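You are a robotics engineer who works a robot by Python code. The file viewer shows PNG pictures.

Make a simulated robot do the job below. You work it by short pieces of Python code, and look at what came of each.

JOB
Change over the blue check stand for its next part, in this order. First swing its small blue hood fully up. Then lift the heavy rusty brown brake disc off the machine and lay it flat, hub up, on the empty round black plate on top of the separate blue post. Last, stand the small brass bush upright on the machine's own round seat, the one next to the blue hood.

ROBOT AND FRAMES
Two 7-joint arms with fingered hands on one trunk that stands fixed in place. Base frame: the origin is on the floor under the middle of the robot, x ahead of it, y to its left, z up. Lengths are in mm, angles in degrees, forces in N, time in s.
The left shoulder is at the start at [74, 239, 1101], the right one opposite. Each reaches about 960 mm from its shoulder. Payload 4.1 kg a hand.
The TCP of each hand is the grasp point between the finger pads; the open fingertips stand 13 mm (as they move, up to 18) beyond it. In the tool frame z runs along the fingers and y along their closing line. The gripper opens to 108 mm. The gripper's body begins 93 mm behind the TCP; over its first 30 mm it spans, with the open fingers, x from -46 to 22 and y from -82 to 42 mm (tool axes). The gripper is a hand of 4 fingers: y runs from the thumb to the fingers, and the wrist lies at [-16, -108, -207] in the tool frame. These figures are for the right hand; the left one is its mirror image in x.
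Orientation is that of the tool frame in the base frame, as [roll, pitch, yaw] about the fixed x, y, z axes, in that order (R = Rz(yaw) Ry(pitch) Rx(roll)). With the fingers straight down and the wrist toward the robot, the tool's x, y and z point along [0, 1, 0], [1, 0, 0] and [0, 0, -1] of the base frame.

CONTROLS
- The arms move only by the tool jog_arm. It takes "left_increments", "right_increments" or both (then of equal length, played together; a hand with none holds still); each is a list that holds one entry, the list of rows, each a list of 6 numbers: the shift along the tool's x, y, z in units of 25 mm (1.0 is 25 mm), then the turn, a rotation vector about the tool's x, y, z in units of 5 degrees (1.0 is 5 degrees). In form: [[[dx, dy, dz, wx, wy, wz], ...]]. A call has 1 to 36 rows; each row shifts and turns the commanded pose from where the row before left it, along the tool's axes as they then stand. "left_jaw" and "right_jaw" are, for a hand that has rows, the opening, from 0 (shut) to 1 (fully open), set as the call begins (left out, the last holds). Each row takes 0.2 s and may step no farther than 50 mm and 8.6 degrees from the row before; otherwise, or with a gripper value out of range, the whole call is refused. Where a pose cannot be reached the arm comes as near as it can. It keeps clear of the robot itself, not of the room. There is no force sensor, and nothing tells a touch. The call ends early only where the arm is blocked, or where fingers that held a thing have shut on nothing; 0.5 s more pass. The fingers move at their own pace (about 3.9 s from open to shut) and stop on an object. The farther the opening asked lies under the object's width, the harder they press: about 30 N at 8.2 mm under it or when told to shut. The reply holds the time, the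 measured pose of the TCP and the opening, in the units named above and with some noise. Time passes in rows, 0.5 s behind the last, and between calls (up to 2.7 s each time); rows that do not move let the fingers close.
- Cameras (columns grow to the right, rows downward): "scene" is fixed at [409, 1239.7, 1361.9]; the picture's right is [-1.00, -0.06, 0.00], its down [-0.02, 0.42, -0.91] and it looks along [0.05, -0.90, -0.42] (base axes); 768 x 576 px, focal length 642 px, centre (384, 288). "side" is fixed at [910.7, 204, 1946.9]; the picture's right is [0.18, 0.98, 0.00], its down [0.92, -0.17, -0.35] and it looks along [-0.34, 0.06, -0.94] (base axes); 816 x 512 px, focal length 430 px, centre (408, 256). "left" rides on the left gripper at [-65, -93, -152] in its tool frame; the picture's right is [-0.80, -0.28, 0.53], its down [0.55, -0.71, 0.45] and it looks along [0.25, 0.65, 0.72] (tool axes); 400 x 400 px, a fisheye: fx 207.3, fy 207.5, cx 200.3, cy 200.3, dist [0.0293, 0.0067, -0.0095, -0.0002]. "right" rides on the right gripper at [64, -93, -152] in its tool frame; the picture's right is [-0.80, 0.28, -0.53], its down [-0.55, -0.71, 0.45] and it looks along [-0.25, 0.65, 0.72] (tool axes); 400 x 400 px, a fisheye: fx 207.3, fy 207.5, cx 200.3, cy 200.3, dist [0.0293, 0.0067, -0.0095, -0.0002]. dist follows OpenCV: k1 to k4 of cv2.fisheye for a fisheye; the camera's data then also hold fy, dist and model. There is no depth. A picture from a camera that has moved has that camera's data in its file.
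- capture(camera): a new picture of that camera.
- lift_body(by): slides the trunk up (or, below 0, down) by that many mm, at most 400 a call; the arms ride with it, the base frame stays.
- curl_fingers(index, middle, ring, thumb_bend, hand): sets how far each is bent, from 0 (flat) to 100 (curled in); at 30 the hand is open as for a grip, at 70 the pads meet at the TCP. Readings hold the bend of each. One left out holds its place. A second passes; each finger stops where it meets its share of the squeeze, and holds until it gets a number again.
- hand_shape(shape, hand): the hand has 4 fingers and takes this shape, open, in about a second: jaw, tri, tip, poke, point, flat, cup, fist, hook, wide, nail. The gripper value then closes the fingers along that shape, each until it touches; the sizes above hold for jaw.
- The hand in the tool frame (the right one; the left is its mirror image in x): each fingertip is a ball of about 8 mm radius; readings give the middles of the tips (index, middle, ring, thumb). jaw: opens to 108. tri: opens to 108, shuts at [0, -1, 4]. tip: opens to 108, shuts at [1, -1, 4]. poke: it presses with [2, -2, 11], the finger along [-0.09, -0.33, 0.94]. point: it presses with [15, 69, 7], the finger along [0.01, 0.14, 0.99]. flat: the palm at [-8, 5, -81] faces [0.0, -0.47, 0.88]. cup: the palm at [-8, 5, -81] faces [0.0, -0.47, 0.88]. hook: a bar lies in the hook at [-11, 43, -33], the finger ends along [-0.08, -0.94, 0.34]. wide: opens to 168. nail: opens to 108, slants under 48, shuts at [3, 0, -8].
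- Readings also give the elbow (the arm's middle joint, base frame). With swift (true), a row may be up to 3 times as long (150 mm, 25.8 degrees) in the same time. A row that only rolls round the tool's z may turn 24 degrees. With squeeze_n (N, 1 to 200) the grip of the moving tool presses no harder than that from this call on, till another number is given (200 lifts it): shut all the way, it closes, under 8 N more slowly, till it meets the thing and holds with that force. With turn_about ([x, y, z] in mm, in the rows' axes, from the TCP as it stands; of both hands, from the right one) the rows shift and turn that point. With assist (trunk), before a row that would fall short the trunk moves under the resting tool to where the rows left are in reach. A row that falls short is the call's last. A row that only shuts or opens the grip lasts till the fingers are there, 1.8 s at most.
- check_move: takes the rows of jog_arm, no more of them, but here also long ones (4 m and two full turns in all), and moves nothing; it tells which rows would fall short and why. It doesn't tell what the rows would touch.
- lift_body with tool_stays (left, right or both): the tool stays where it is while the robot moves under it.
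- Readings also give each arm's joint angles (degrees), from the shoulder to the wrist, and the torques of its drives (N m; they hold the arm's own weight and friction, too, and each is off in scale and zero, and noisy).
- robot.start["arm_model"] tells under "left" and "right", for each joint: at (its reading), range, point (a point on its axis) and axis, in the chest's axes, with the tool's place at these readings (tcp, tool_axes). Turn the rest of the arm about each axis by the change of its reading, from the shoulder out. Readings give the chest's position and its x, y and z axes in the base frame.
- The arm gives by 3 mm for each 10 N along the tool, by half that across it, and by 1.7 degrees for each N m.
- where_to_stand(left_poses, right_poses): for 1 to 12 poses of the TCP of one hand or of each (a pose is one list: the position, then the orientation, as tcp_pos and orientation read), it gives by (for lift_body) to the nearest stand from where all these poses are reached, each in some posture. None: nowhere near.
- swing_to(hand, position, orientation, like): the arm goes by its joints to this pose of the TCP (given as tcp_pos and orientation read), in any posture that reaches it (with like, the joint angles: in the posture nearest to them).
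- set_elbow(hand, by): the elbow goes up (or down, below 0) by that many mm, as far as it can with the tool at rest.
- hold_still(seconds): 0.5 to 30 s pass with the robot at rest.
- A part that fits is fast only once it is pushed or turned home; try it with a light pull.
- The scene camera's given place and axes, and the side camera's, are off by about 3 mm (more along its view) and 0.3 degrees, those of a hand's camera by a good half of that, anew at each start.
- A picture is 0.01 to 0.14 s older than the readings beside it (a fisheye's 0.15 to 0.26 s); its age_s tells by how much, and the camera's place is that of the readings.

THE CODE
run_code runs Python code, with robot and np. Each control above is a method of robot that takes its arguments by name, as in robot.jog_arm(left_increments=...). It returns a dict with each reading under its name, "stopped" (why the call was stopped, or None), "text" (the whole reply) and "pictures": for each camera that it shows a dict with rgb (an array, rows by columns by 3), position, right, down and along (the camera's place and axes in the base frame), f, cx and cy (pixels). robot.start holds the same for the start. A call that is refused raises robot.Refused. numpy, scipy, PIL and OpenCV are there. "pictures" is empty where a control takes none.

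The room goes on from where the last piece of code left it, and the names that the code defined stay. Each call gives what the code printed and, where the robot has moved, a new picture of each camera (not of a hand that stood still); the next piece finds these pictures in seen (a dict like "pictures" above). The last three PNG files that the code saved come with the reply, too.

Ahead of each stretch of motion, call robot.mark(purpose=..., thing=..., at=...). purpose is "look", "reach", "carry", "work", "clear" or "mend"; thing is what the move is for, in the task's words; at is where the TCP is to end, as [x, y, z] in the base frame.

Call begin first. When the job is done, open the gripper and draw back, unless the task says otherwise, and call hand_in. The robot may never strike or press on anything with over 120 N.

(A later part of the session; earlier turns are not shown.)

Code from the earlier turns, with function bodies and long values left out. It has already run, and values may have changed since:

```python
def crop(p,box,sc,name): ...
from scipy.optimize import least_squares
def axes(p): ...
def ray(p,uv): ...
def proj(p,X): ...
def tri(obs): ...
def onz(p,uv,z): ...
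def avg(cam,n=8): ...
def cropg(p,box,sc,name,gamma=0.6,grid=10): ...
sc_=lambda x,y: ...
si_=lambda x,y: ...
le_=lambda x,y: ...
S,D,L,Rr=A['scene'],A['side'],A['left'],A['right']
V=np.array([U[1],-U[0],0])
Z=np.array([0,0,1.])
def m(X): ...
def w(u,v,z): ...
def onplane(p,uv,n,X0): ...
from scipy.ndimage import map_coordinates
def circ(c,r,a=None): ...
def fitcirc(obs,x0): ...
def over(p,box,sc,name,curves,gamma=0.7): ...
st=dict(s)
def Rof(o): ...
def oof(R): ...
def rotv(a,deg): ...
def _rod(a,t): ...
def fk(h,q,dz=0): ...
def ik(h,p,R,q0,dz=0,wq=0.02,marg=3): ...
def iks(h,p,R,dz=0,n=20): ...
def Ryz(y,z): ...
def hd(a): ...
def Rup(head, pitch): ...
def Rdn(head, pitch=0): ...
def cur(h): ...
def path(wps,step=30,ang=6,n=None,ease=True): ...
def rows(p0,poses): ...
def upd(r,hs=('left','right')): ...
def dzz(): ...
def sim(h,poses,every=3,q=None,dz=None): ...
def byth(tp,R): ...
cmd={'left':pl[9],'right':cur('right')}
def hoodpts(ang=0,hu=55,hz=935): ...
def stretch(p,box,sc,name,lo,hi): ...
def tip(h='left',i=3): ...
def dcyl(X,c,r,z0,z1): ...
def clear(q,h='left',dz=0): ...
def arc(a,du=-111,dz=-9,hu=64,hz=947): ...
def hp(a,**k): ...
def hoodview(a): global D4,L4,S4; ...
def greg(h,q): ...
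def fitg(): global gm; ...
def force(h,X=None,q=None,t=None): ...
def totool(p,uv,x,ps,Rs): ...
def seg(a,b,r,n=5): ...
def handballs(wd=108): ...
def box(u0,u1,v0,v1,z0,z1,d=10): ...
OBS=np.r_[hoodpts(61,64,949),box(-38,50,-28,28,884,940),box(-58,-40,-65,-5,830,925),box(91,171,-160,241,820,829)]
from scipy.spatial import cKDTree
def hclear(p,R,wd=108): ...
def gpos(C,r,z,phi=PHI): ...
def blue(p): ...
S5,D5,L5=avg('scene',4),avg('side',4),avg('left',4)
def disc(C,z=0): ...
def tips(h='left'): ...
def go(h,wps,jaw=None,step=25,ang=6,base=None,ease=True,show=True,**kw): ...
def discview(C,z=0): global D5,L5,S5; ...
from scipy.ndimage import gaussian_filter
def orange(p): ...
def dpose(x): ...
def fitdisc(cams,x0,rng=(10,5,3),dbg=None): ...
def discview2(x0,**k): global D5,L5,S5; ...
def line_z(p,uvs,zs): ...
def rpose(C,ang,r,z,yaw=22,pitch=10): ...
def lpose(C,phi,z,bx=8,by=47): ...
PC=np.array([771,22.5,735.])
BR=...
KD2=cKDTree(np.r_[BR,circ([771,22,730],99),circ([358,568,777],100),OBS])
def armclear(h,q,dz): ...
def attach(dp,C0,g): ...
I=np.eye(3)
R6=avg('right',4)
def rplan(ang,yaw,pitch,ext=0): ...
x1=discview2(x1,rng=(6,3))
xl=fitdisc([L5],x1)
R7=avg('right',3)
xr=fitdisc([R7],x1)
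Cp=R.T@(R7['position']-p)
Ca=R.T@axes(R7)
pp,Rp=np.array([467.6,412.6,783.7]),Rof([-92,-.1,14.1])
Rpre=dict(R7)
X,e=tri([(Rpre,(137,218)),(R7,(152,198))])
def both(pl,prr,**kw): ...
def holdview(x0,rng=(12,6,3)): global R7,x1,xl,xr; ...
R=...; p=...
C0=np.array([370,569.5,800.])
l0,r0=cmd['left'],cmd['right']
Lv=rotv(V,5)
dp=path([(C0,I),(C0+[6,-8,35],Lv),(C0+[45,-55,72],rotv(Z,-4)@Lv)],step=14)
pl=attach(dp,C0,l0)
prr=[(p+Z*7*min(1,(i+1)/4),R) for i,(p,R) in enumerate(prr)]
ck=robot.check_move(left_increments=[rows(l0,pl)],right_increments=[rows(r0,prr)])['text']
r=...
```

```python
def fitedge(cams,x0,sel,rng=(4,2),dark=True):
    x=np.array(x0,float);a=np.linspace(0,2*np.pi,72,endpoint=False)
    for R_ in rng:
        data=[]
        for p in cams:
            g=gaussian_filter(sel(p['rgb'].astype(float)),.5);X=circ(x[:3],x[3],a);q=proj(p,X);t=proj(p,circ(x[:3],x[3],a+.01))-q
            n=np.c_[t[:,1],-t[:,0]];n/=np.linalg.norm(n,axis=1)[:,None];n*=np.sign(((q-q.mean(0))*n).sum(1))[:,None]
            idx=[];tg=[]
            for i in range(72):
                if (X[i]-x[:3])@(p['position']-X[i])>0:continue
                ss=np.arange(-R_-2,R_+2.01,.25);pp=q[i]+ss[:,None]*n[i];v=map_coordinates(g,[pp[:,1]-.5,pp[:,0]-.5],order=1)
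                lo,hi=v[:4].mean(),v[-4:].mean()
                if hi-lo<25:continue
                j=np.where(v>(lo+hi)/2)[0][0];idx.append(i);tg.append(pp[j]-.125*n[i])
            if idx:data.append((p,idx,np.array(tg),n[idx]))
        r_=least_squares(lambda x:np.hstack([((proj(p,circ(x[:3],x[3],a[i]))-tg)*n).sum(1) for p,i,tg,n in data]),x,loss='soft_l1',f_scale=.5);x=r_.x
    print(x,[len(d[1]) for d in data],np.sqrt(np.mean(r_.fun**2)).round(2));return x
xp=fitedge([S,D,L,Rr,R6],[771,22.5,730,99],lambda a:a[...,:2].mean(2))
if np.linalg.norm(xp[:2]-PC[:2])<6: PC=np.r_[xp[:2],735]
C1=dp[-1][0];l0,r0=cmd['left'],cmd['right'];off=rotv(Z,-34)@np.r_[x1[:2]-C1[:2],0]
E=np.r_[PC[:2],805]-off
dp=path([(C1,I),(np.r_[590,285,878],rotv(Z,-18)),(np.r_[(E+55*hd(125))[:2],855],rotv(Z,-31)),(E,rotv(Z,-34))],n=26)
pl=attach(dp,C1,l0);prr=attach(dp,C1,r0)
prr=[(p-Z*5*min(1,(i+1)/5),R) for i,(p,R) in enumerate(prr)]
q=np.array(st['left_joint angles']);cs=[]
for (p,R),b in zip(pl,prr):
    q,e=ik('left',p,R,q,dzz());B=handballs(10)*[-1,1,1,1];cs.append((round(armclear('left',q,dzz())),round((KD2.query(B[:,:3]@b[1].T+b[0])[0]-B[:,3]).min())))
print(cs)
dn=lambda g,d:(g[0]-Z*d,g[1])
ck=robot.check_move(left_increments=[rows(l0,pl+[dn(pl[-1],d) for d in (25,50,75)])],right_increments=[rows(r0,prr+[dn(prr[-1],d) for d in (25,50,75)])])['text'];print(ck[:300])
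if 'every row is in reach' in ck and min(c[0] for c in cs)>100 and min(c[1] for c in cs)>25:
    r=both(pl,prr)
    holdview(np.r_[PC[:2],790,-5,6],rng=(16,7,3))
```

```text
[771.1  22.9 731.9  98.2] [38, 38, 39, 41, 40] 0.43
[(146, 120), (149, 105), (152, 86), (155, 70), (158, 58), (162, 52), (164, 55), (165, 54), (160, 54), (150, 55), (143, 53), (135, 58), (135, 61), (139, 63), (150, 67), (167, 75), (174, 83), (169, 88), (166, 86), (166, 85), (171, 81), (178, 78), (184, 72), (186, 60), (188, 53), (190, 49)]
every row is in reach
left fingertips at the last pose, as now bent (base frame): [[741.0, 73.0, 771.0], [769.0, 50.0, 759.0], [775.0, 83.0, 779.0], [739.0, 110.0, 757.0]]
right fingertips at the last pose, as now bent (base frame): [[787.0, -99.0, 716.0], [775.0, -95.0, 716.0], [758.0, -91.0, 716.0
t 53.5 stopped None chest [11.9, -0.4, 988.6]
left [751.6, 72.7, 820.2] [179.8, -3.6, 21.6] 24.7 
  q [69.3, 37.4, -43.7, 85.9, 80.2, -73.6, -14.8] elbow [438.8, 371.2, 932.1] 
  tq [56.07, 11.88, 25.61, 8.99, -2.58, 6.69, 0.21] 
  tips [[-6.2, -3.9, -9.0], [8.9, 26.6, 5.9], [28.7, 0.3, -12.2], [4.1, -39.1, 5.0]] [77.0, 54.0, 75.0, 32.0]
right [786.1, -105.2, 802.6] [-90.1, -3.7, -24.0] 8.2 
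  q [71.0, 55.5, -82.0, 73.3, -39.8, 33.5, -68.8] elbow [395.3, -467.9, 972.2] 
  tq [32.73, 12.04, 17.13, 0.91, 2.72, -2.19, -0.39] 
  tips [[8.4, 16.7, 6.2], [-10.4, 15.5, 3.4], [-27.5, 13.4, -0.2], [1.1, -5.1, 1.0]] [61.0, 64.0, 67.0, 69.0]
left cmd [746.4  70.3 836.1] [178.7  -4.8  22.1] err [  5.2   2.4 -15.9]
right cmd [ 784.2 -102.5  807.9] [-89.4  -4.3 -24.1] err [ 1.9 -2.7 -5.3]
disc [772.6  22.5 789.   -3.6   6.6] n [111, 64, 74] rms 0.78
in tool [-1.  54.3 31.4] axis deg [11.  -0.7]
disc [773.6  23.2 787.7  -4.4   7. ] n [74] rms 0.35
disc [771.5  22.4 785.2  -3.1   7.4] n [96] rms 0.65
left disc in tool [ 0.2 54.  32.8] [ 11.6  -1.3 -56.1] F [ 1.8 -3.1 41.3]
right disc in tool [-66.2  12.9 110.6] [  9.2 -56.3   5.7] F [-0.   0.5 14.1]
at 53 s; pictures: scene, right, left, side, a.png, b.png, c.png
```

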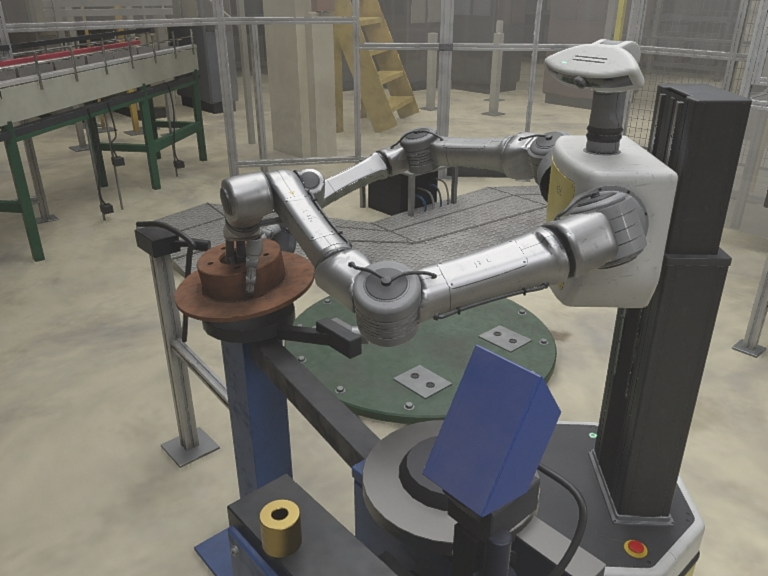

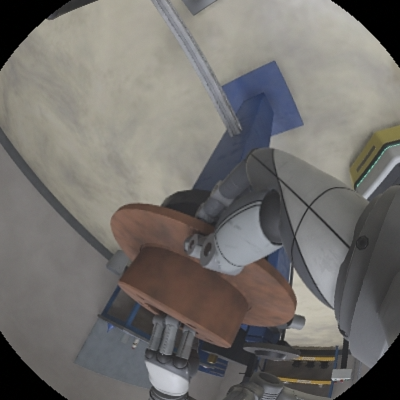

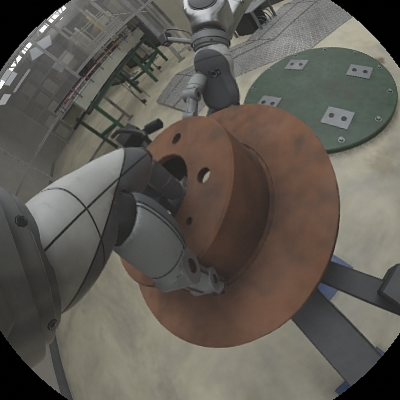

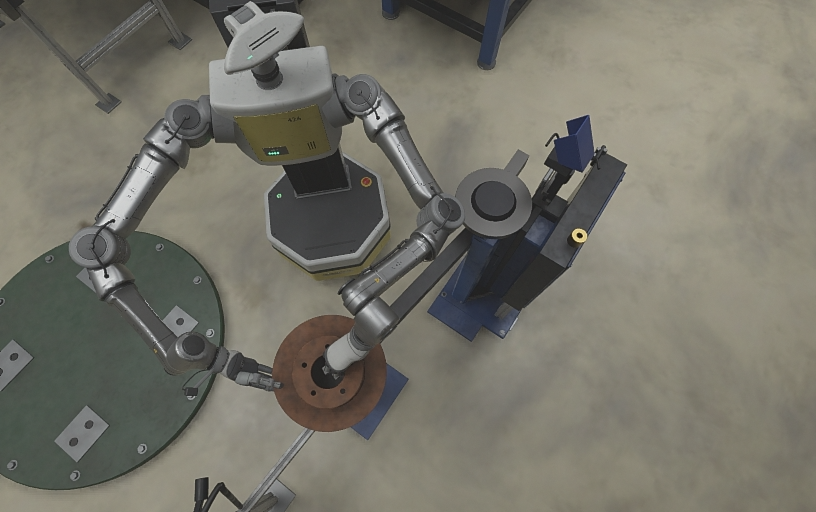

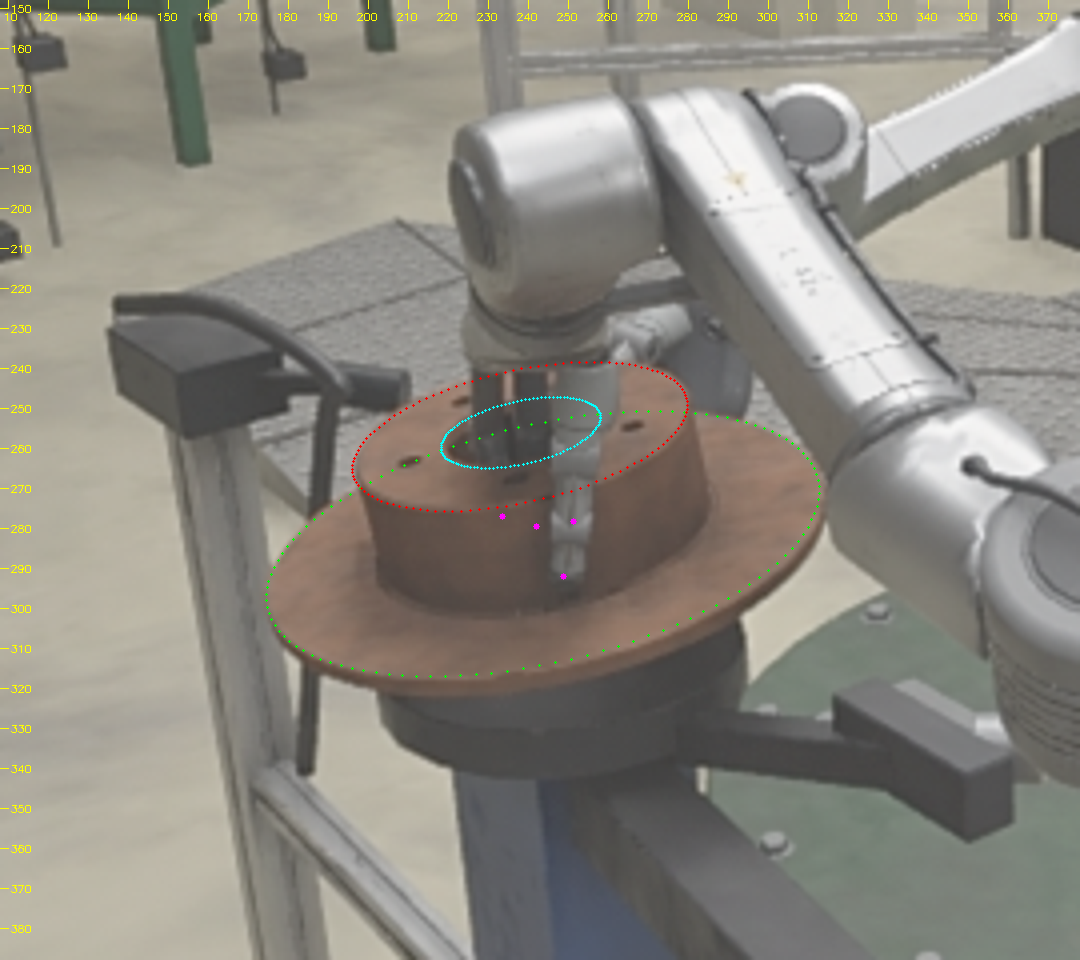

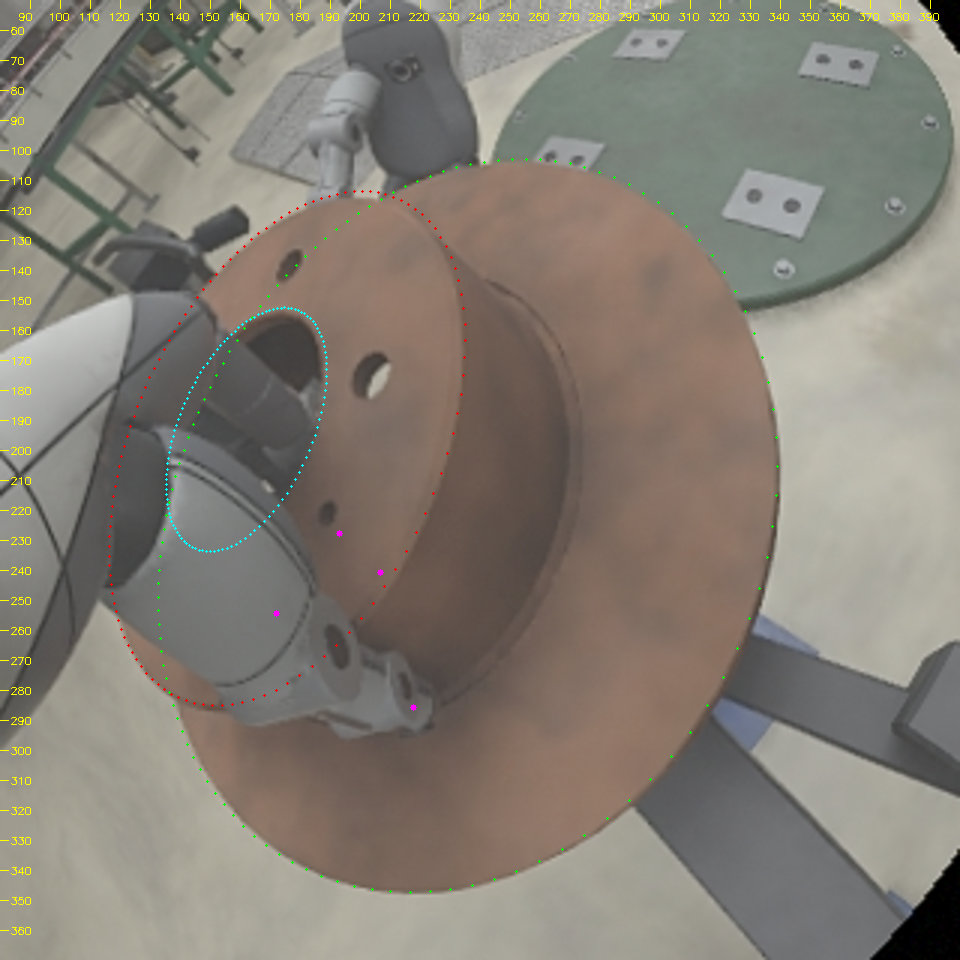

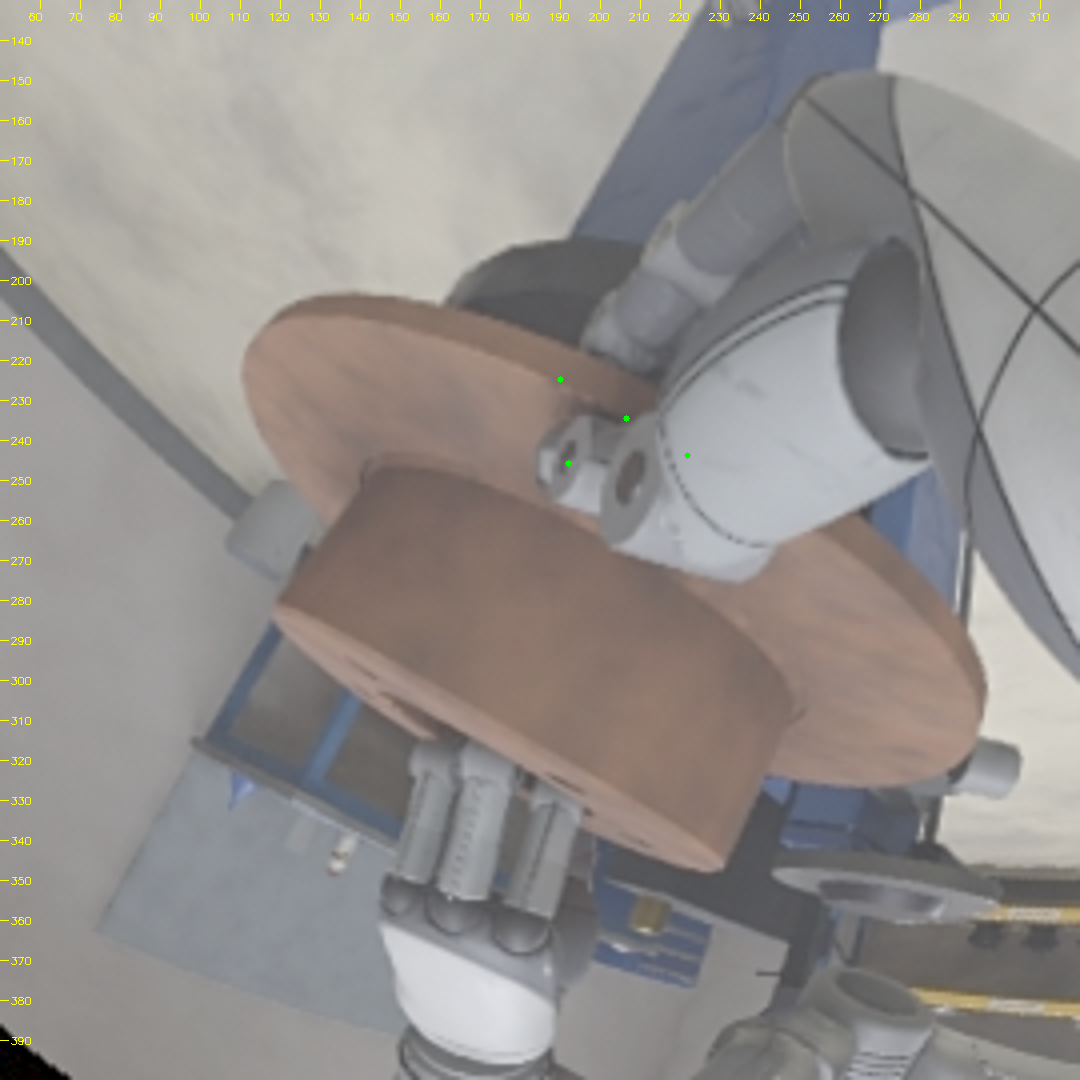

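```python
l0,r0=cmd['left'],cmd['right']
Rl=Rup(-68,90);Rr_=Rdn(66,2)
le=(np.array([744.5,69.3,760.]),Rl);re=(np.array([784,-103,735.]),Rr_)
lm=(l0[0]+[-1,0,-40],l0[1]);rm=(r0[0]+[-1,0,-41],r0[1])
pl=path([l0,lm],n=4,ease=False)+path([lm,le],n=7,ease=False)
prr=path([r0,rm],n=4,ease=False)+path([rm,re],n=7,ease=False)
robot.mark(purpose='carry',thing='rusty brown brake disc',at=[float(x) for x in le[0]])
r=both(pl,prr)
holdview(np.r_[PC[:2],731,0,0],rng=(12,6,3))
```

```text
t 56.2 stopped None chest [5.7, -2.1, 990.4]
left [747.6, 67.7, 765.4] [-179.6, -1.0, 21.6] 25.4 
  q [65.8, 34.6, -45.1, 81.4, 79.8, -71.3, -18.5] elbow [436.7, 364.3, 901.6] 
  tq [34.13, 6.53, 11.85, 4.55, -0.95, 3.71, 0.38] 
  tips [[-6.2, -3.9, -9.0], [8.9, 26.6, 5.9], [28.5, -2.1, -15.4], [4.1, -39.1, 5.0]] [77.0, 54.0, 76.0, 32.0]
right [785.9, -105.8, 739.5] [-91.9, -0.7, -24.4] 8.9 
  q [66.8, 50.6, -83.2, 66.9, -37.0, 34.3, -73.0] elbow [399.1, -450.5, 937.0] 
  tq [24.95, 8.94, 7.54, 1.49, 1.04, 0.1, -0.19] 
  tips [[2.9, 14.8, 5.0], [-10.3, 14.6, 5.7], [-26.9, 14.9, 1.2], [2.3, -5.8, 1.3]] [64.0, 64.0, 65.0, 69.0]
left cmd [744.5  69.3 760. ] [180.   0.  22.] err [ 3.1 -1.6  5.4]
right cmd [ 784. -103.  735.] [-92.  -0. -24.] err [ 1.9 -2.8  4.5]
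disc [774.5  24.2 733.2   0.7   0.1] n [100, 64, 69] rms 0.96
in tool [ 8.4 50.6 32. ] axis deg [0.9 0.3]
disc [775.4  25.5 731.   -0.1   0.2] n [72] rms 0.26
disc [776.1  24.2 728.1   0.8   0.2] n [95] rms 0.61
left disc in tool [ 9.7 49.7 34.2] [  1.3  -0.4 -57.3] F [ 7.7 -6.8  7.5]
right disc in tool [-62.8   6.9 114.7] [  1.2 -57.2  -2.6] F [-2.4  0.9  0.2]
at 56 s; pictures: scene, right, left, side, a.png, b.png, c.png
```

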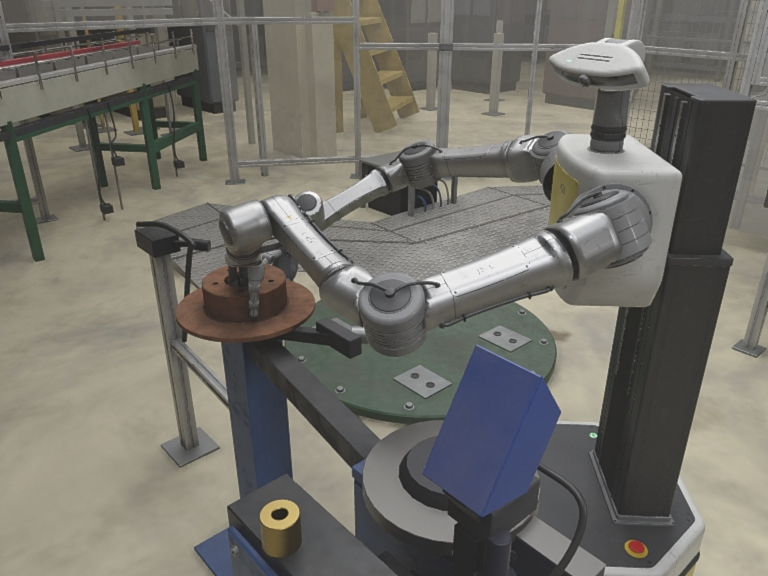

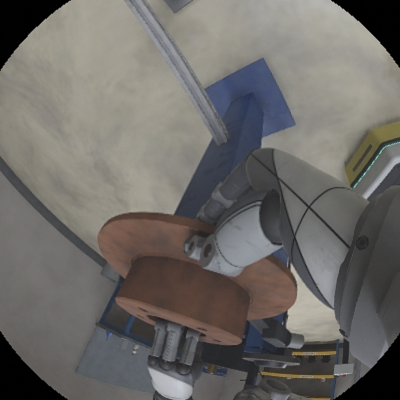

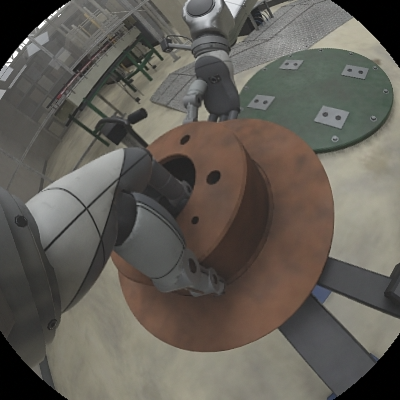

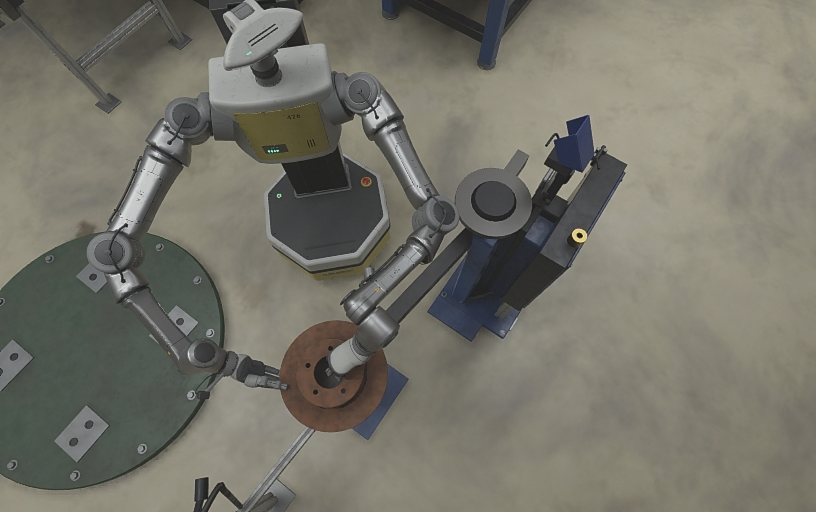

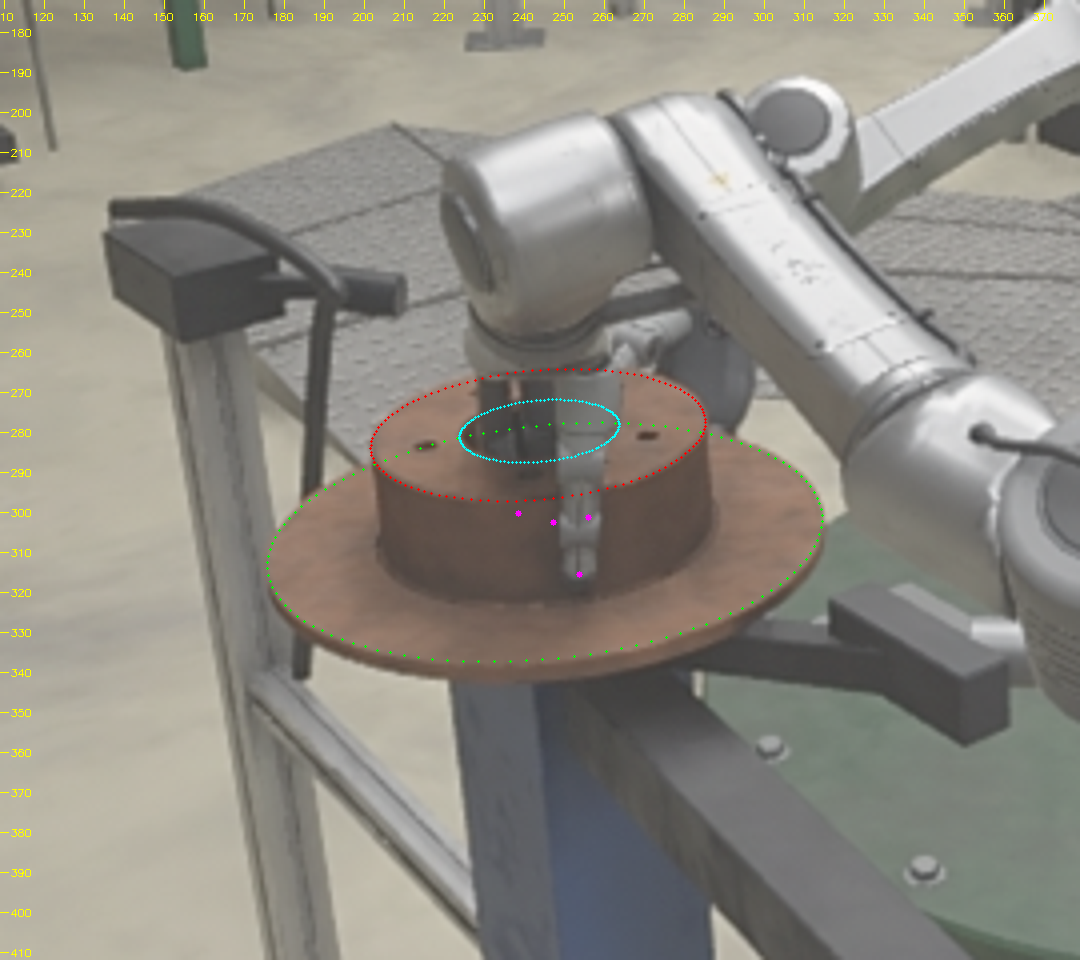

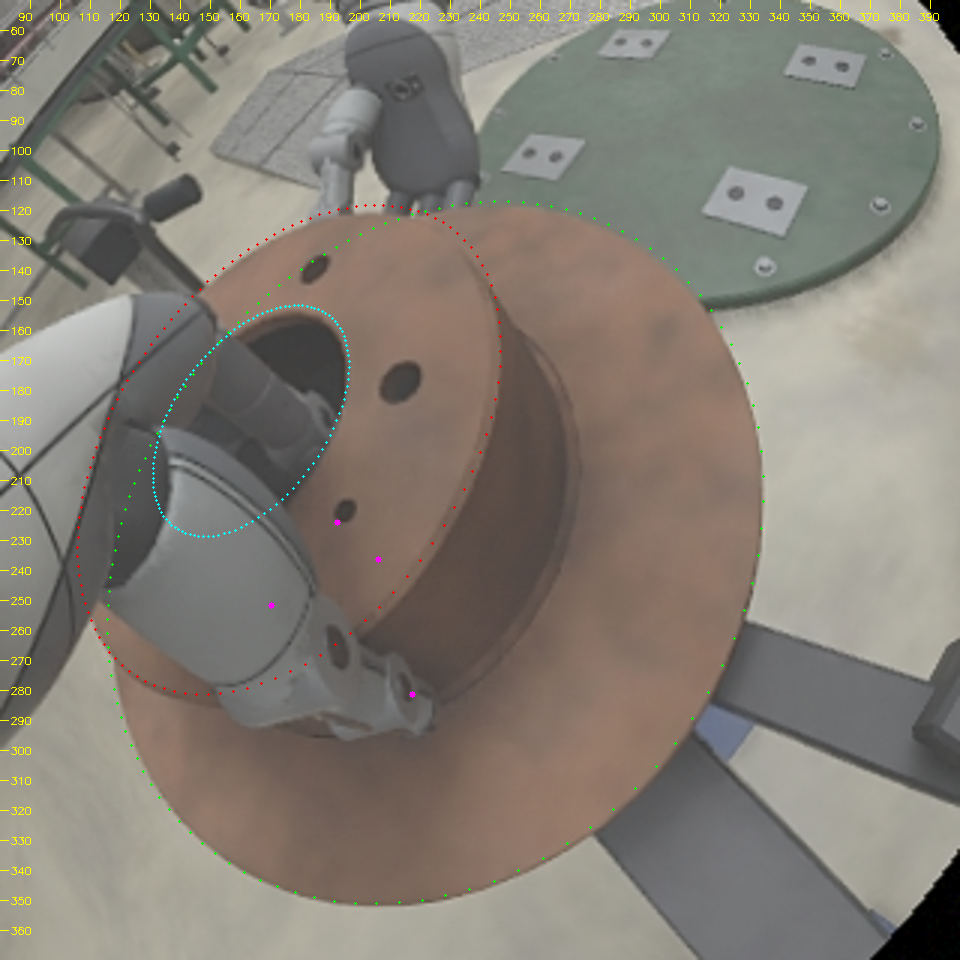

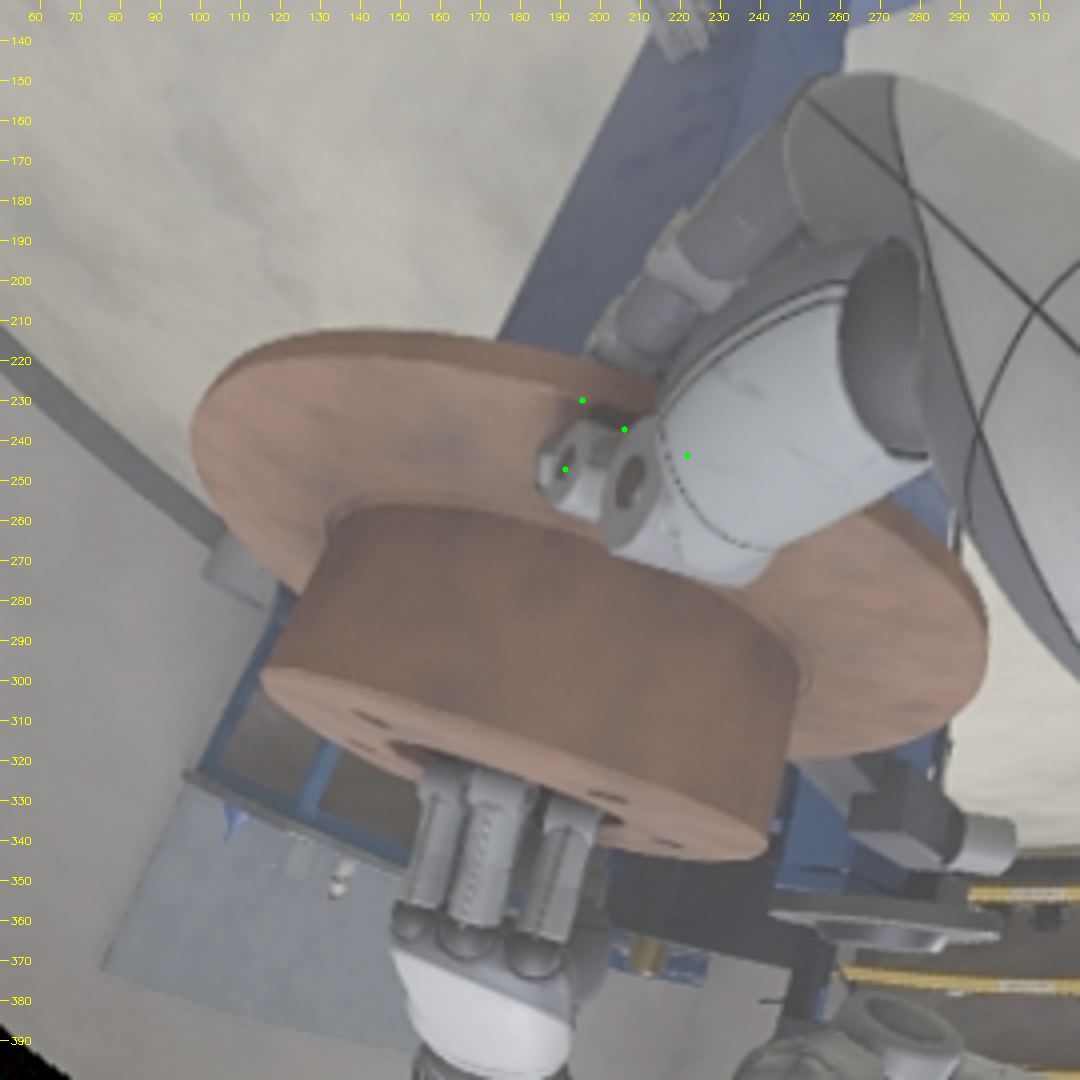

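```python
DP=np.array([774.8,24.5,731.])
S8,D8=avg('scene',6),avg('side',6)
xs=fitedge([S8,D8],[358,568.5,792,66],lambda a:a.mean(2),rng=(5,2))
cv=[circ(xs[:3],xs[3]),circ([xs[0],xs[1],777],xs[3]),circ([xs[0],xs[1],777],116)]
over(S8,(340,400,560,576),5,'a.png',cv);over(D8,(440,140,600,260),7,'b.png',cv)
q0=np.array(st['left_joint angles']);dz=dzz()
print(fk('left',q0,dz)[3][5])
KH=cKDTree(np.r_[OBS,circ([358,568,777],116),circ([358,568,792],66),BR])
def armballs(q,dz):
    P,R,pts,axs=fk('left',q,dz);a=axs[5]*SG
    return np.array(seg(pts[1],pts[3],50,8)+[np.r_[pts[3],72]]+seg(pts[4],pts[5]+a*80,45,8)+seg(pts[5]+a*80,pts[5]-a*15,52,3))
SG=np.sign(-fk('left',q0,dz)[3][5][0])
def aclear(q,dz):
    B=armballs(q,dz);d=KH.query(B[:,:3])[0]-B[:,3];return round(d.min()),int(d.argmin())
BU=np.array([545,744.6,848.])
def bpose(C,head,z): R=Rup(head,90);return np.r_[C[:2],z],R
top=(np.array([747,70,850.]),Rup(-68,90))
for hp_,hq in [(60,-20),(75,-15),(90,-10),(100,135)]:
    pl=path([top,bpose([690,260],-68+(hp_+68)*.35,930),bpose([600,590],hp_-15,960),bpose(BU,hp_,925)],step=40,ang=7)+[bpose(BU,hp_,z) for z in (890,852)]
    p2=path([pl[-1],bpose(BU,hp_,890),bpose([440,600],hp_*.6+hq*.4,890),bpose(xs,hq,850)],step=30,ang=7)+[bpose(xs,hq,815)]
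    q=q0;print('---',hp_,hq,len(pl))
    for i,(p,R) in enumerate(pl+p2):
        q,e=ik('left',p,R,q,dz)
        if (i%3==0 and i>8) or i in(len(pl)-1,len(pl+p2)-1):print(i,q.round(),round(e),fk('left',q,dz)[2][3].round(),aclear(q,dz),round(hclear(p,R,70)))
```

```text
[358.2 568.3 778.9  69.2] [6, 33] 0.2
[-0.8 -0.6  0.2]
--- 60 -20 25
9 [ 60.  69. -32. 111.  68. -87.  44.] 0 [321. 543. 988.] (78, 8) 311
12 [ 55.  77. -30. 112.  65. -92.  58.] 0 [ 273.  574. 1006.] (56, 8) 226
15 [ 51.  85. -28. 108.  63. -95.  66.] 0 [ 229.  594. 1024.] (65, 8) 147
18 [ 43.  92. -26. 101.  64. -91.  68.] 0 [ 184.  606. 1044.] (76, 9) 113
21 [ 33.  98. -26.  93.  66. -81.  68.] 0 [ 147.  611. 1061.] (60, 11) 85
24 [ 24.  98. -28.  94.  63. -72.  74.] 0 [ 137.  615. 1047.] (30, 11) 8
27 [ 26. 100. -26.  94.  66. -75.  71.] 0 [ 133.  613. 1063.] (47, 11) 46
30 [ 22. 122. -38. 115.  74. -51.  78.] 0 [  73.  573. 1182.] (85, 19) 47
33 [ 28. 136. -53. 130.  75. -29.  66.] 0 [  22.  526. 1241.] (97, 19) 75
36 [ 37. 139. -61. 132.  98. -21.  26.] 0 [ -11.  518. 1240.] (76, 19) 60
39 [ 57. 137. -75. 130. 122. -31. -15.] 0 [ -44.  540. 1195.] (52, 19) 46
42 [ 61. 134. -83. 129. 126. -29. -29.] 0 [ -36.  554. 1178.] (33, 19) 25
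--- 75 -15 27
9 [ 62.  65. -34. 111.  66. -89.  46.] 0 [340. 528. 982.] (95, 8) 338
12 [ 59.  72. -33. 113.  62. -96.  62.] 0 [305. 555. 996.] (67, 8) 261
15 [  57.   78.  -32.  110.   59. -103.   74.] 0 [ 274.  573. 1010.] (57, 8) 180
18 [  53.   83.  -31.  105.   59. -105.   80.] 0 [ 241.  589. 1023.] (61, 8) 126
21 [  46.   90.  -29.   97.   59. -100.   81.] 0 [ 198.  603. 1036.] (66, 9) 105
24 [ 39.  94. -29.  89.  60. -93.  80.] 0 [ 172.  609. 1043.] (48, 10) 81
26 [ 30.  93. -30.  92.  58. -85.  86.] 0 [ 162.  613. 1024.] (30, 10) 8
27 [ 32.  93. -30.  92.  58. -87.  85.] 0 [ 163.  613. 1028.] (32, 10) 22
30 [ 27. 101. -28. 100.  64. -83.  85.] 0 [ 132.  612. 1068.] (62, 11) 47
33 [ 27. 127. -44. 126.  71. -52.  88.] 0 [  52.  559. 1204.] (118, 19) 60
36 [ 32. 138. -57. 133.  72. -28.  69.] 0 [   6.  520. 1244.] (105, 19) 76
39 [ 38. 141. -64. 135.  97. -19.  26.] 0 [ -20.  513. 1243.] (80, 19) 63
42 [ 58. 138. -77. 131. 120. -30. -15.] 0 [ -50.  539. 1193.] (55, 19) 48
44 [ 57. 135. -82. 131. 119. -25. -19.] 0 [ -37.  548. 1186.] (41, 19) 34
--- 90 -10 29
9 [ 63.  62. -36. 111.  64. -90.  48.] 0 [354. 515. 978.] (111, 8) 358
12 [ 61.  68. -35. 113.  60. -99.  65.] 0 [328. 538. 990.] (84, 8) 289
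15 [  60.   72.  -35.  111.   57. -108.   79.] 0 [ 308.  553. 1000.] (69, 8) 212
18 [  61.   78.  -38.  106.   58. -112.   90.] 0 [ 281.  569. 1023.] (59, 8) 149
21 [  60.   84.  -41.   99.   59. -112.   95.] 0 [ 249.  584. 1041.] (63, 8) 117
24 [  53.   90.  -41.   90.   59. -104.   94.] 0 [ 208.  599. 1048.] (63, 9) 93
27 [ 47.  92. -42.  87.  59. -97.  96.] 0 [ 192.  605. 1040.] (41, 9) 46
28 [ 43.  91. -43.  89.  59. -94.  99.] 0 [ 188.  607. 1030.] (33, 9) 8
30 [ 46.  92. -42.  87.  59. -97.  96.] 0 [ 192.  605. 1040.] (40, 9) 45
33 [ 38. 105. -41. 108.  67. -87.  99.] 0 [ 126.  607. 1095.] (88, 11) 47
36 [ 38. 126. -52. 131.  69. -60.  93.] 0 [  38.  565. 1191.] (137, 19) 77
39 [ 41. 136. -63. 136.  69. -36.  72.] 0 [ -10.  532. 1224.] (114, 19) 80
42 [ 41. 141. -68. 137.  84. -20.  40.] 0 [ -29.  513. 1238.] (89, 19) 68
45 [ 57. 139. -78. 133. 112. -27.  -4.] 0 [ -53.  535. 1197.] (63, 19) 56
47 [ 55. 136. -82. 134. 109. -22.  -6.] 0 [ -38.  544. 1192.] (49, 19) 44
--- 100 135 31
9 [ 64.  60. -36. 110.  63. -90.  48.] 0 [364. 505. 975.] (111, 8) 374
12 [ 63.  65. -36. 113.  59. -99.  65.] 0 [342. 526. 985.] (97, 8) 312
15 [  62.   68.  -36.  112.   56. -109.   80.] 0 [327. 539. 995.] (82, 8) 240
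18 [  67.   76.  -45.  108.   61. -112.   95.] 0 [ 300.  557. 1037.] (68, 8) 177
21 [  73.   83.  -56.  102.   65. -112.  105.] 0 [ 271.  569. 1070.] (75, 8) 130
24 [  71.   87.  -58.   94.   65. -111.  106.] 0 [ 243.  581. 1076.] (81, 8) 113
27 [  66.   92.  -60.   85.   64. -103.  103.] 0 [ 214.  593. 1074.] (68, 9) 85
30 [ 58.  92. -63.  86.  64. -95. 109.] 0 [ 206.  599. 1055.] (42, 9) 8
33 [ 62.  93. -61.  86.  65. -99. 106.] 0 [ 206.  597. 1066.] (54, 9) 46
36 [  60.   99.  -60.  106.   72. -107.  123.] 0 [ 168.  603. 1087.] (89, 9) 47
39 [  90.  105.  -90.  123.   85. -112.  147.] 0 [ 140.  598. 1124.] (138, 9) 81
42 [ 138.  108. -144.  129.   93. -112.  169.] 1 [ 113.  597. 1133.] (154, 10) 73
44 [ 132.  108. -144.  129.   90. -106.  169.] 14 [ 112.  599. 1127.] (141, 10) 80
at 56 s; pictures: a.png, b.png
```

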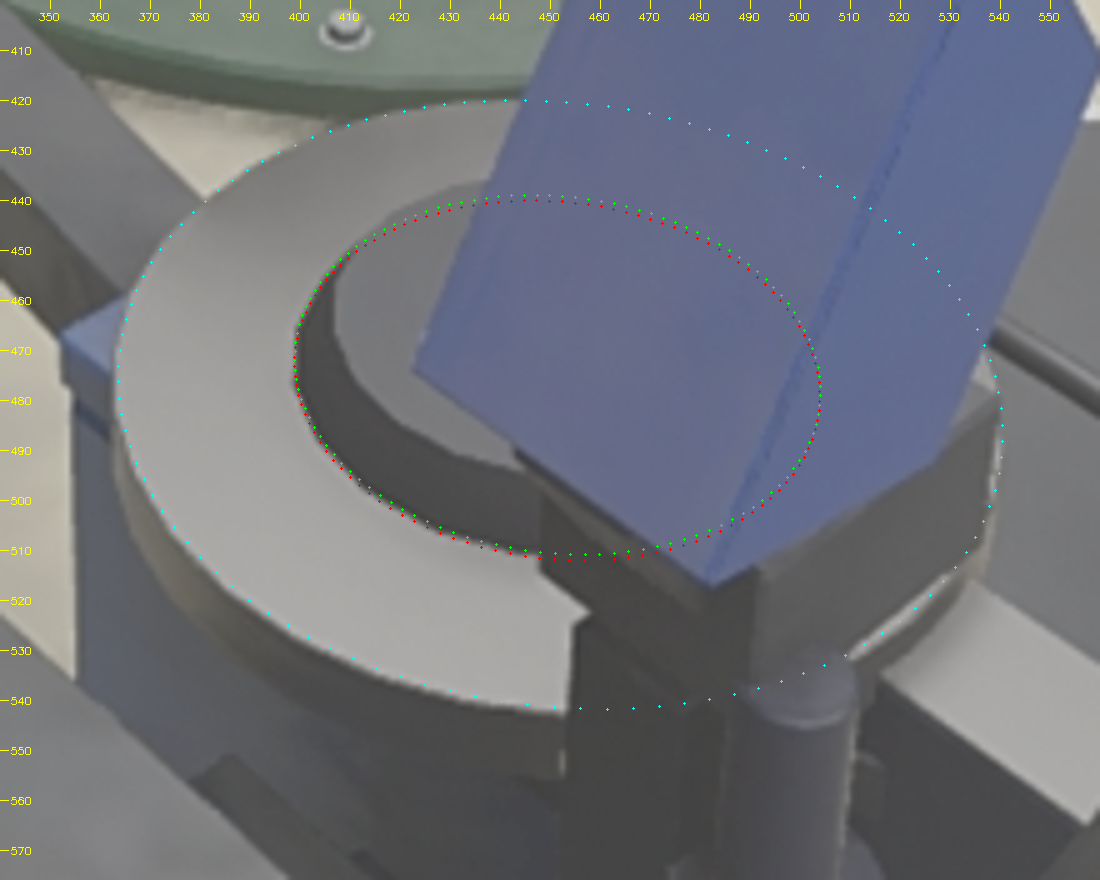

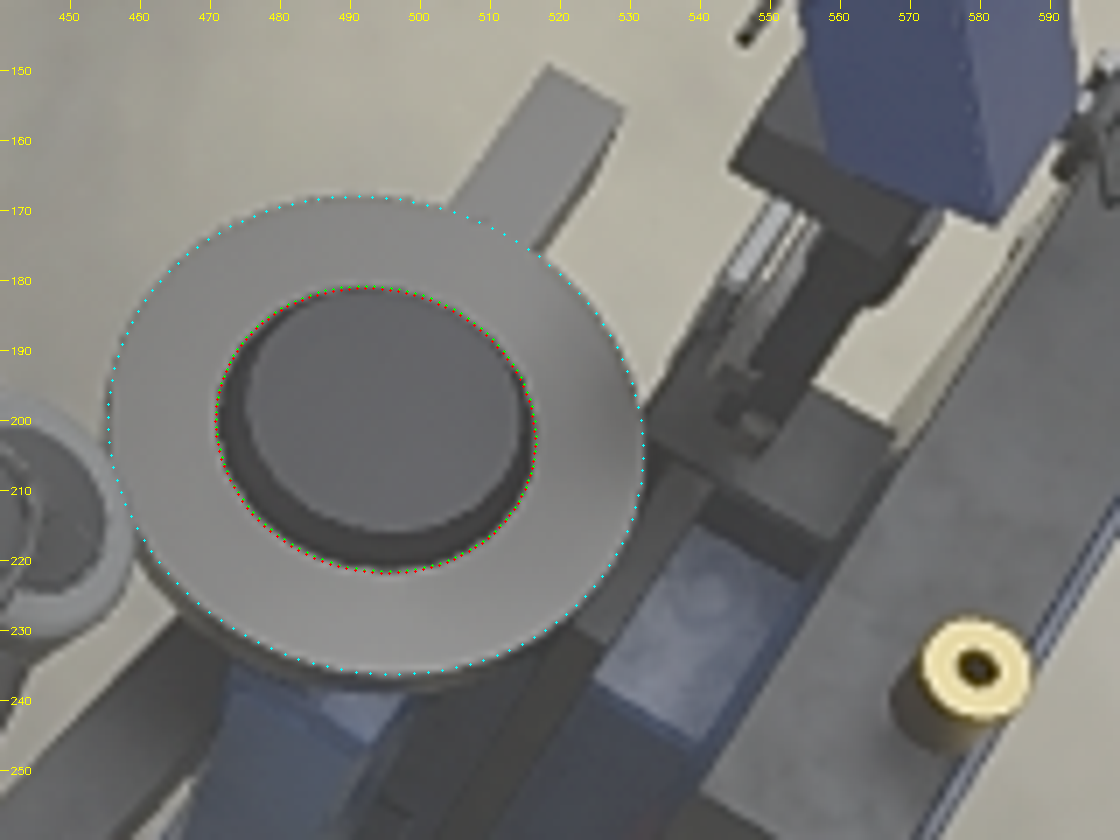

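```python
bt=fitcirc([(S8,[(406.7,460),(411,448),(420,441),(435,436),(412,477),(425,488),(442,493.5)]),(D8,[(475,198),(495,216),(514,199),(480,209.5),(509,210.5),(494,181.3)])],[358,568,797,59]);print(bt)
SE=bt[0]
for dz,hp_,hq in [(90,75,30),(140,75,30),(140,75,60),(190,70,40),(190,85,50)]:
    top=(np.array([747,70,762+dz+110.]),Rup(-68,90))
    pl=path([top,bpose([690,300],-68+(hp_+68)*.45,max(top[0][2]-10,980)),bpose([595,610],hp_-12,975),bpose(BU,hp_,925)],step=40,ang=7)+[bpose(BU,hp_,z) for z in (890,852)]
    p2=path([pl[-1],bpose(BU,hp_,885),bpose([445,625],hp_*.6+hq*.4,885),bpose(xs,hq,850)],step=30,ang=7)+[bpose(xs,hq,820)]
    q=q0;print('---',dz,hp_,hq,len(pl))
    for i,(p,R) in enumerate(pl+p2):
        q,e=ik('left',p,R,q,dz)
        if (i%4==0 and i>8) or i in(len(pl)-1,len(pl+p2)-1):print(i,q.round(),round(e),fk('left',q,dz)[2][3].round(),aclear(q,dz),round(hclear(p,R,70)))
```

```text
(array([358.7, 567.8, 794.4,  59. ]), np.float64(0.9465042040346473))
--- 90 75 30 27
12 [ 40.  61. -32. 113.  42. -88.  62.] 0 [ 291.  540. 1075.] (97, 8) 291
16 [ 32.  67. -25. 110.  39. -96.  78.] 0 [ 244.  570. 1085.] (92, 8) 174
20 [ 24.  73. -18. 101.  40. -95.  84.] 0 [ 197.  594. 1102.] (104, 9) 128
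24 [ 16.  75. -15.  89.  39. -85.  83.] 0 [ 164.  602. 1099.] (68, 11) 81
26 [ 14.  70. -19.  84.  34. -79.  85.] 0 [ 164.  591. 1064.] (47, 10) 8
28 [ 15.  72. -17.  86.  37. -82.  85.] 0 [ 163.  597. 1079.] (54, 10) 41
32 [ -4.  76.  -7. 110.  36. -83.  90.] 0 [  87.  611. 1094.] (96, 12) 42
36 [-31.  74.   8. 129.  30. -71.  80.] 0 [ -18.  605. 1107.] (120, 19) 77
40 [-40.  68.   7. 130.  23. -57.  68.] 0 [ -74.  583. 1088.] (115, 19) 83
--- 140 75 30 27
12 [ 37.  59. -32. 112.  39. -86.  61.] 0 [ 284.  535. 1104.] (116, 8) 301
16 [ 29.  64. -25. 109.  34. -94.  78.] 0 [ 237.  563. 1108.] (112, 8) 182
20 [ 20.  69. -18.  99.  35. -92.  85.] 0 [ 193.  585. 1118.] (114, 9) 126
24 [ 14.  70. -16.  86.  35. -82.  84.] 0 [ 164.  593. 1117.] (76, 11) 81
26 [ 14.  65. -19.  80.  30. -75.  85.] 0 [ 168.  577. 1083.] (57, 11) 8
28 [ 14.  67. -18.  83.  32. -79.  85.] 0 [ 166.  585. 1098.] (64, 11) 41
32 [ -3.  71. -11. 106.  30. -80.  90.] 0 [  87.  600. 1108.] (102, 12) 42
36 [-28.  72.  -1. 125.  24. -66.  82.] 0 [ -15.  601. 1137.] (120, 19) 77
40 [-37.  67.  -3. 124.  15. -52.  73.] 0 [ -64.  583. 1125.] (115, 19) 83
--- 140 75 60 27
12 [ 37.  59. -32. 112.  39. -86.  61.] 0 [ 284.  535. 1104.] (116, 8) 301
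16 [ 29.  64. -25. 109.  34. -94.  78.] 0 [ 237.  563. 1108.] (112, 8) 182
20 [ 20.  69. -18.  99.  35. -92.  85.] 0 [ 193.  585. 1118.] (114, 9) 126
24 [ 14.  70. -16.  86.  35. -82.  84.] 0 [ 164.  593. 1117.] (76, 11) 81
26 [ 14.  65. -19.  80.  30. -75.  85.] 0 [ 168.  577. 1083.] (57, 11) 8
28 [ 14.  67. -18.  83.  32. -79.  85.] 0 [ 166.  585. 1098.] (64, 11) 41
32 [ -3.  70. -11. 108.  29. -86.  95.] 0 [  88.  597. 1100.] (110, 12) 42
36 [-23.  69.  -6. 127.  20. -84.  98.] 0 [  -2.  592. 1105.] (150, 19) 71
39 [-27.  65. -10. 127.  12. -79.  98.] 0 [ -30.  579. 1087.] (152, 19) 71
--- 190 70 40 26
12 [ 34.  60. -31. 111.  38. -84.  61.] 0 [ 270.  543. 1152.] (140, 8) 307
16 [ 24.  64. -25. 106.  32. -88.  77.] 0 [ 215.  568. 1147.] (143, 8) 177
20 [ 15.  67. -19.  93.  32. -81.  82.] 0 [ 170.  584. 1149.] (118, 10) 111
24 [ 12.  65. -20.  79.  30. -71.  82.] 0 [ 161.  578. 1131.] (74, 11) 46
25 [ 13.  62. -22.  75.  27. -67.  82.] 0 [ 166.  568. 1112.] (64, 11) 9
28 [ 11.  65. -19.  81.  29. -71.  83.] 0 [ 153.  579. 1128.] (75, 11) 41
32 [-11.  69. -13. 111.  23. -74.  91.] 0 [  51.  594. 1142.] (119, 19) 55
36 [-31.  68. -10. 122.  11. -60.  87.] 0 [ -39.  587. 1164.] (134, 19) 77
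38 [-30.  65. -13. 119.   7. -56.  85.] 0 [ -47.  575. 1142.] (130, 19) 77
--- 190 85 50 28
12 [ 38.  56. -34. 111.  37. -88.  63.] 0 [ 297.  523. 1147.] (147, 8) 341
16 [ 31.  59. -29. 107.  30. -97.  82.] 0 [ 256.  544. 1137.] (135, 8) 221
20 [ 23.  62. -23.  97.  29. -97.  92.] 0 [ 217.  561. 1134.] (138, 8) 135
24 [ 17.  65. -19.  81.  30. -86.  92.] 0 [ 185.  575. 1137.] (96, 10) 86
27 [ 17.  59. -23.  71.  26. -77.  93.] 0 [ 192.  556. 1106.] (75, 10) 8
28 [ 17.  60. -23.  73.  27. -78.  93.] 0 [ 190.  560. 1111.] (77, 10) 21
32 [  5.  64. -18.  94.  26. -85.  98.] 0 [ 128.  579. 1118.] (100, 11) 42
36 [-17.  68. -13. 119.  18. -78.  98.] 0 [  19.  591. 1142.] (142, 19) 69
40 [-27.  65. -16. 120.   6. -65.  95.] 0 [ -34.  577. 1136.] (142, 19) 73
at 56 s; pictures: none, as the robot has not moved
```

```python
l0,r0=cmd['left'],cmd['right']
prr=[r0]+path([r0,(r0[0]-90*hd(76),r0[1])],step=22)
robot.mark(purpose='clear',thing='rusty brown brake disc',at=[float(x) for x in prr[-1][0]])
r=both([l0]*len(prr),prr,left_jaw=0.8,right_jaw=0.42)
rl=[np.linalg.norm((t-DP)[:2]) for t in tips()];rr=[np.linalg.norm((t-DP)[:2]) for t in tips('right')];print(np.round(rl),np.round(rr))
if not r['stopped'] and max(rl[:3])<29 and rl[3]>97 and min(rr)>170:
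    robot.mark(purpose='clear',thing='rusty brown brake disc',at=[float(x) for x in l0[0]+250*Z])
    r=robot.lift_body(by=250);upd(r)
x1=discview2(np.r_[DP,0,0],rng=(6,3))
```

```text
t 62.0 stopped None chest [5.7, 0.4, 989.5]
left [746.9, 69.3, 762.4] [179.8, -0.1, 22.2] 89.7 
  q [65.3, 34.6, -44.6, 81.1, 80.3, -70.8, -18.4] elbow [434.1, 362.7, 901.2] 
  tq [28.0, 8.01, 7.19, 3.37, -0.83, 1.18, 0.02] 
  tips [[-9.6, 50.8, 4.1], [10.4, 51.0, 4.8], [27.5, 51.1, 0.1], [6.2, -51.3, 3.2]] [38.0, 38.0, 38.0, 36.0]
right [760.8, -189.3, 733.0] [-92.1, 0.1, -24.2] 44.1 
  q [60.8, 58.5, -78.5, 69.3, -35.5, 39.8, -79.0] elbow [359.7, -495.6, 929.8] 
  tq [21.84, 13.18, 7.03, -0.05, 0.62, -0.25, -0.13] 
  tips [[8.0, 30.2, 4.3], [-10.0, 30.5, 4.9], [-26.5, 30.7, 0.7], [-3.7, -31.2, 3.0]] [53.0, 53.0, 53.0, 54.0]
left cmd [744.5  69.3 760. ] [180.   0.  22.] err [2.4 0.  2.4]
right cmd [ 762.2 -190.3  735. ] [-92.  -0. -24.] err [-1.4  1.  -2. ]
[ 19.   2.  19. 103.] [214. 207. 207. 209.]
t 65.4 stopped None chest [6.1, -0.6, 1238.4]
left [748.4, 69.9, 1012.4] [179.8, -0.1, 22.2] 89.7 
  q [65.5, 35.1, -45.2, 81.3, 80.8, -70.4, -18.2] elbow [438.7, 367.5, 1149.6] 
  tq [27.91, 8.13, 6.74, 3.42, -0.8, 1.06, 0.07] 
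  tips [[-9.6, 50.8, 4.1], [10.4, 51.0, 4.8], [27.5, 51.1, 0.1], [6.2, -51.3, 3.2]] [38.0, 38.0, 38.0, 36.0]
right [761.5, -191.1, 982.5] [-92.1, 0.1, -24.3] 44.1 
  q [61.4, 59.0, -79.8, 69.9, -34.3, 39.3, -79.5] elbow [358.7, -499.6, 1185.1] 
  tq [21.98, 13.9, 6.77, 0.07, 0.64, -0.26, -0.28] 
  tips [[8.0, 30.2, 4.3], [-10.0, 30.5, 4.9], [-26.5, 30.7, 0.7], [-3.7, -31.2, 3.0]] [53.0, 53.0, 53.0, 54.0]
disc [774.8  24.5 735.8   0.5  -0.4] n [115, 59, 80] rms 0.49
in tool [  6.8  51.1 276.8] axis deg [-0.5  0.5]
at 65 s; pictures: scene, right, left, side, a.png, b.png, c.png
```

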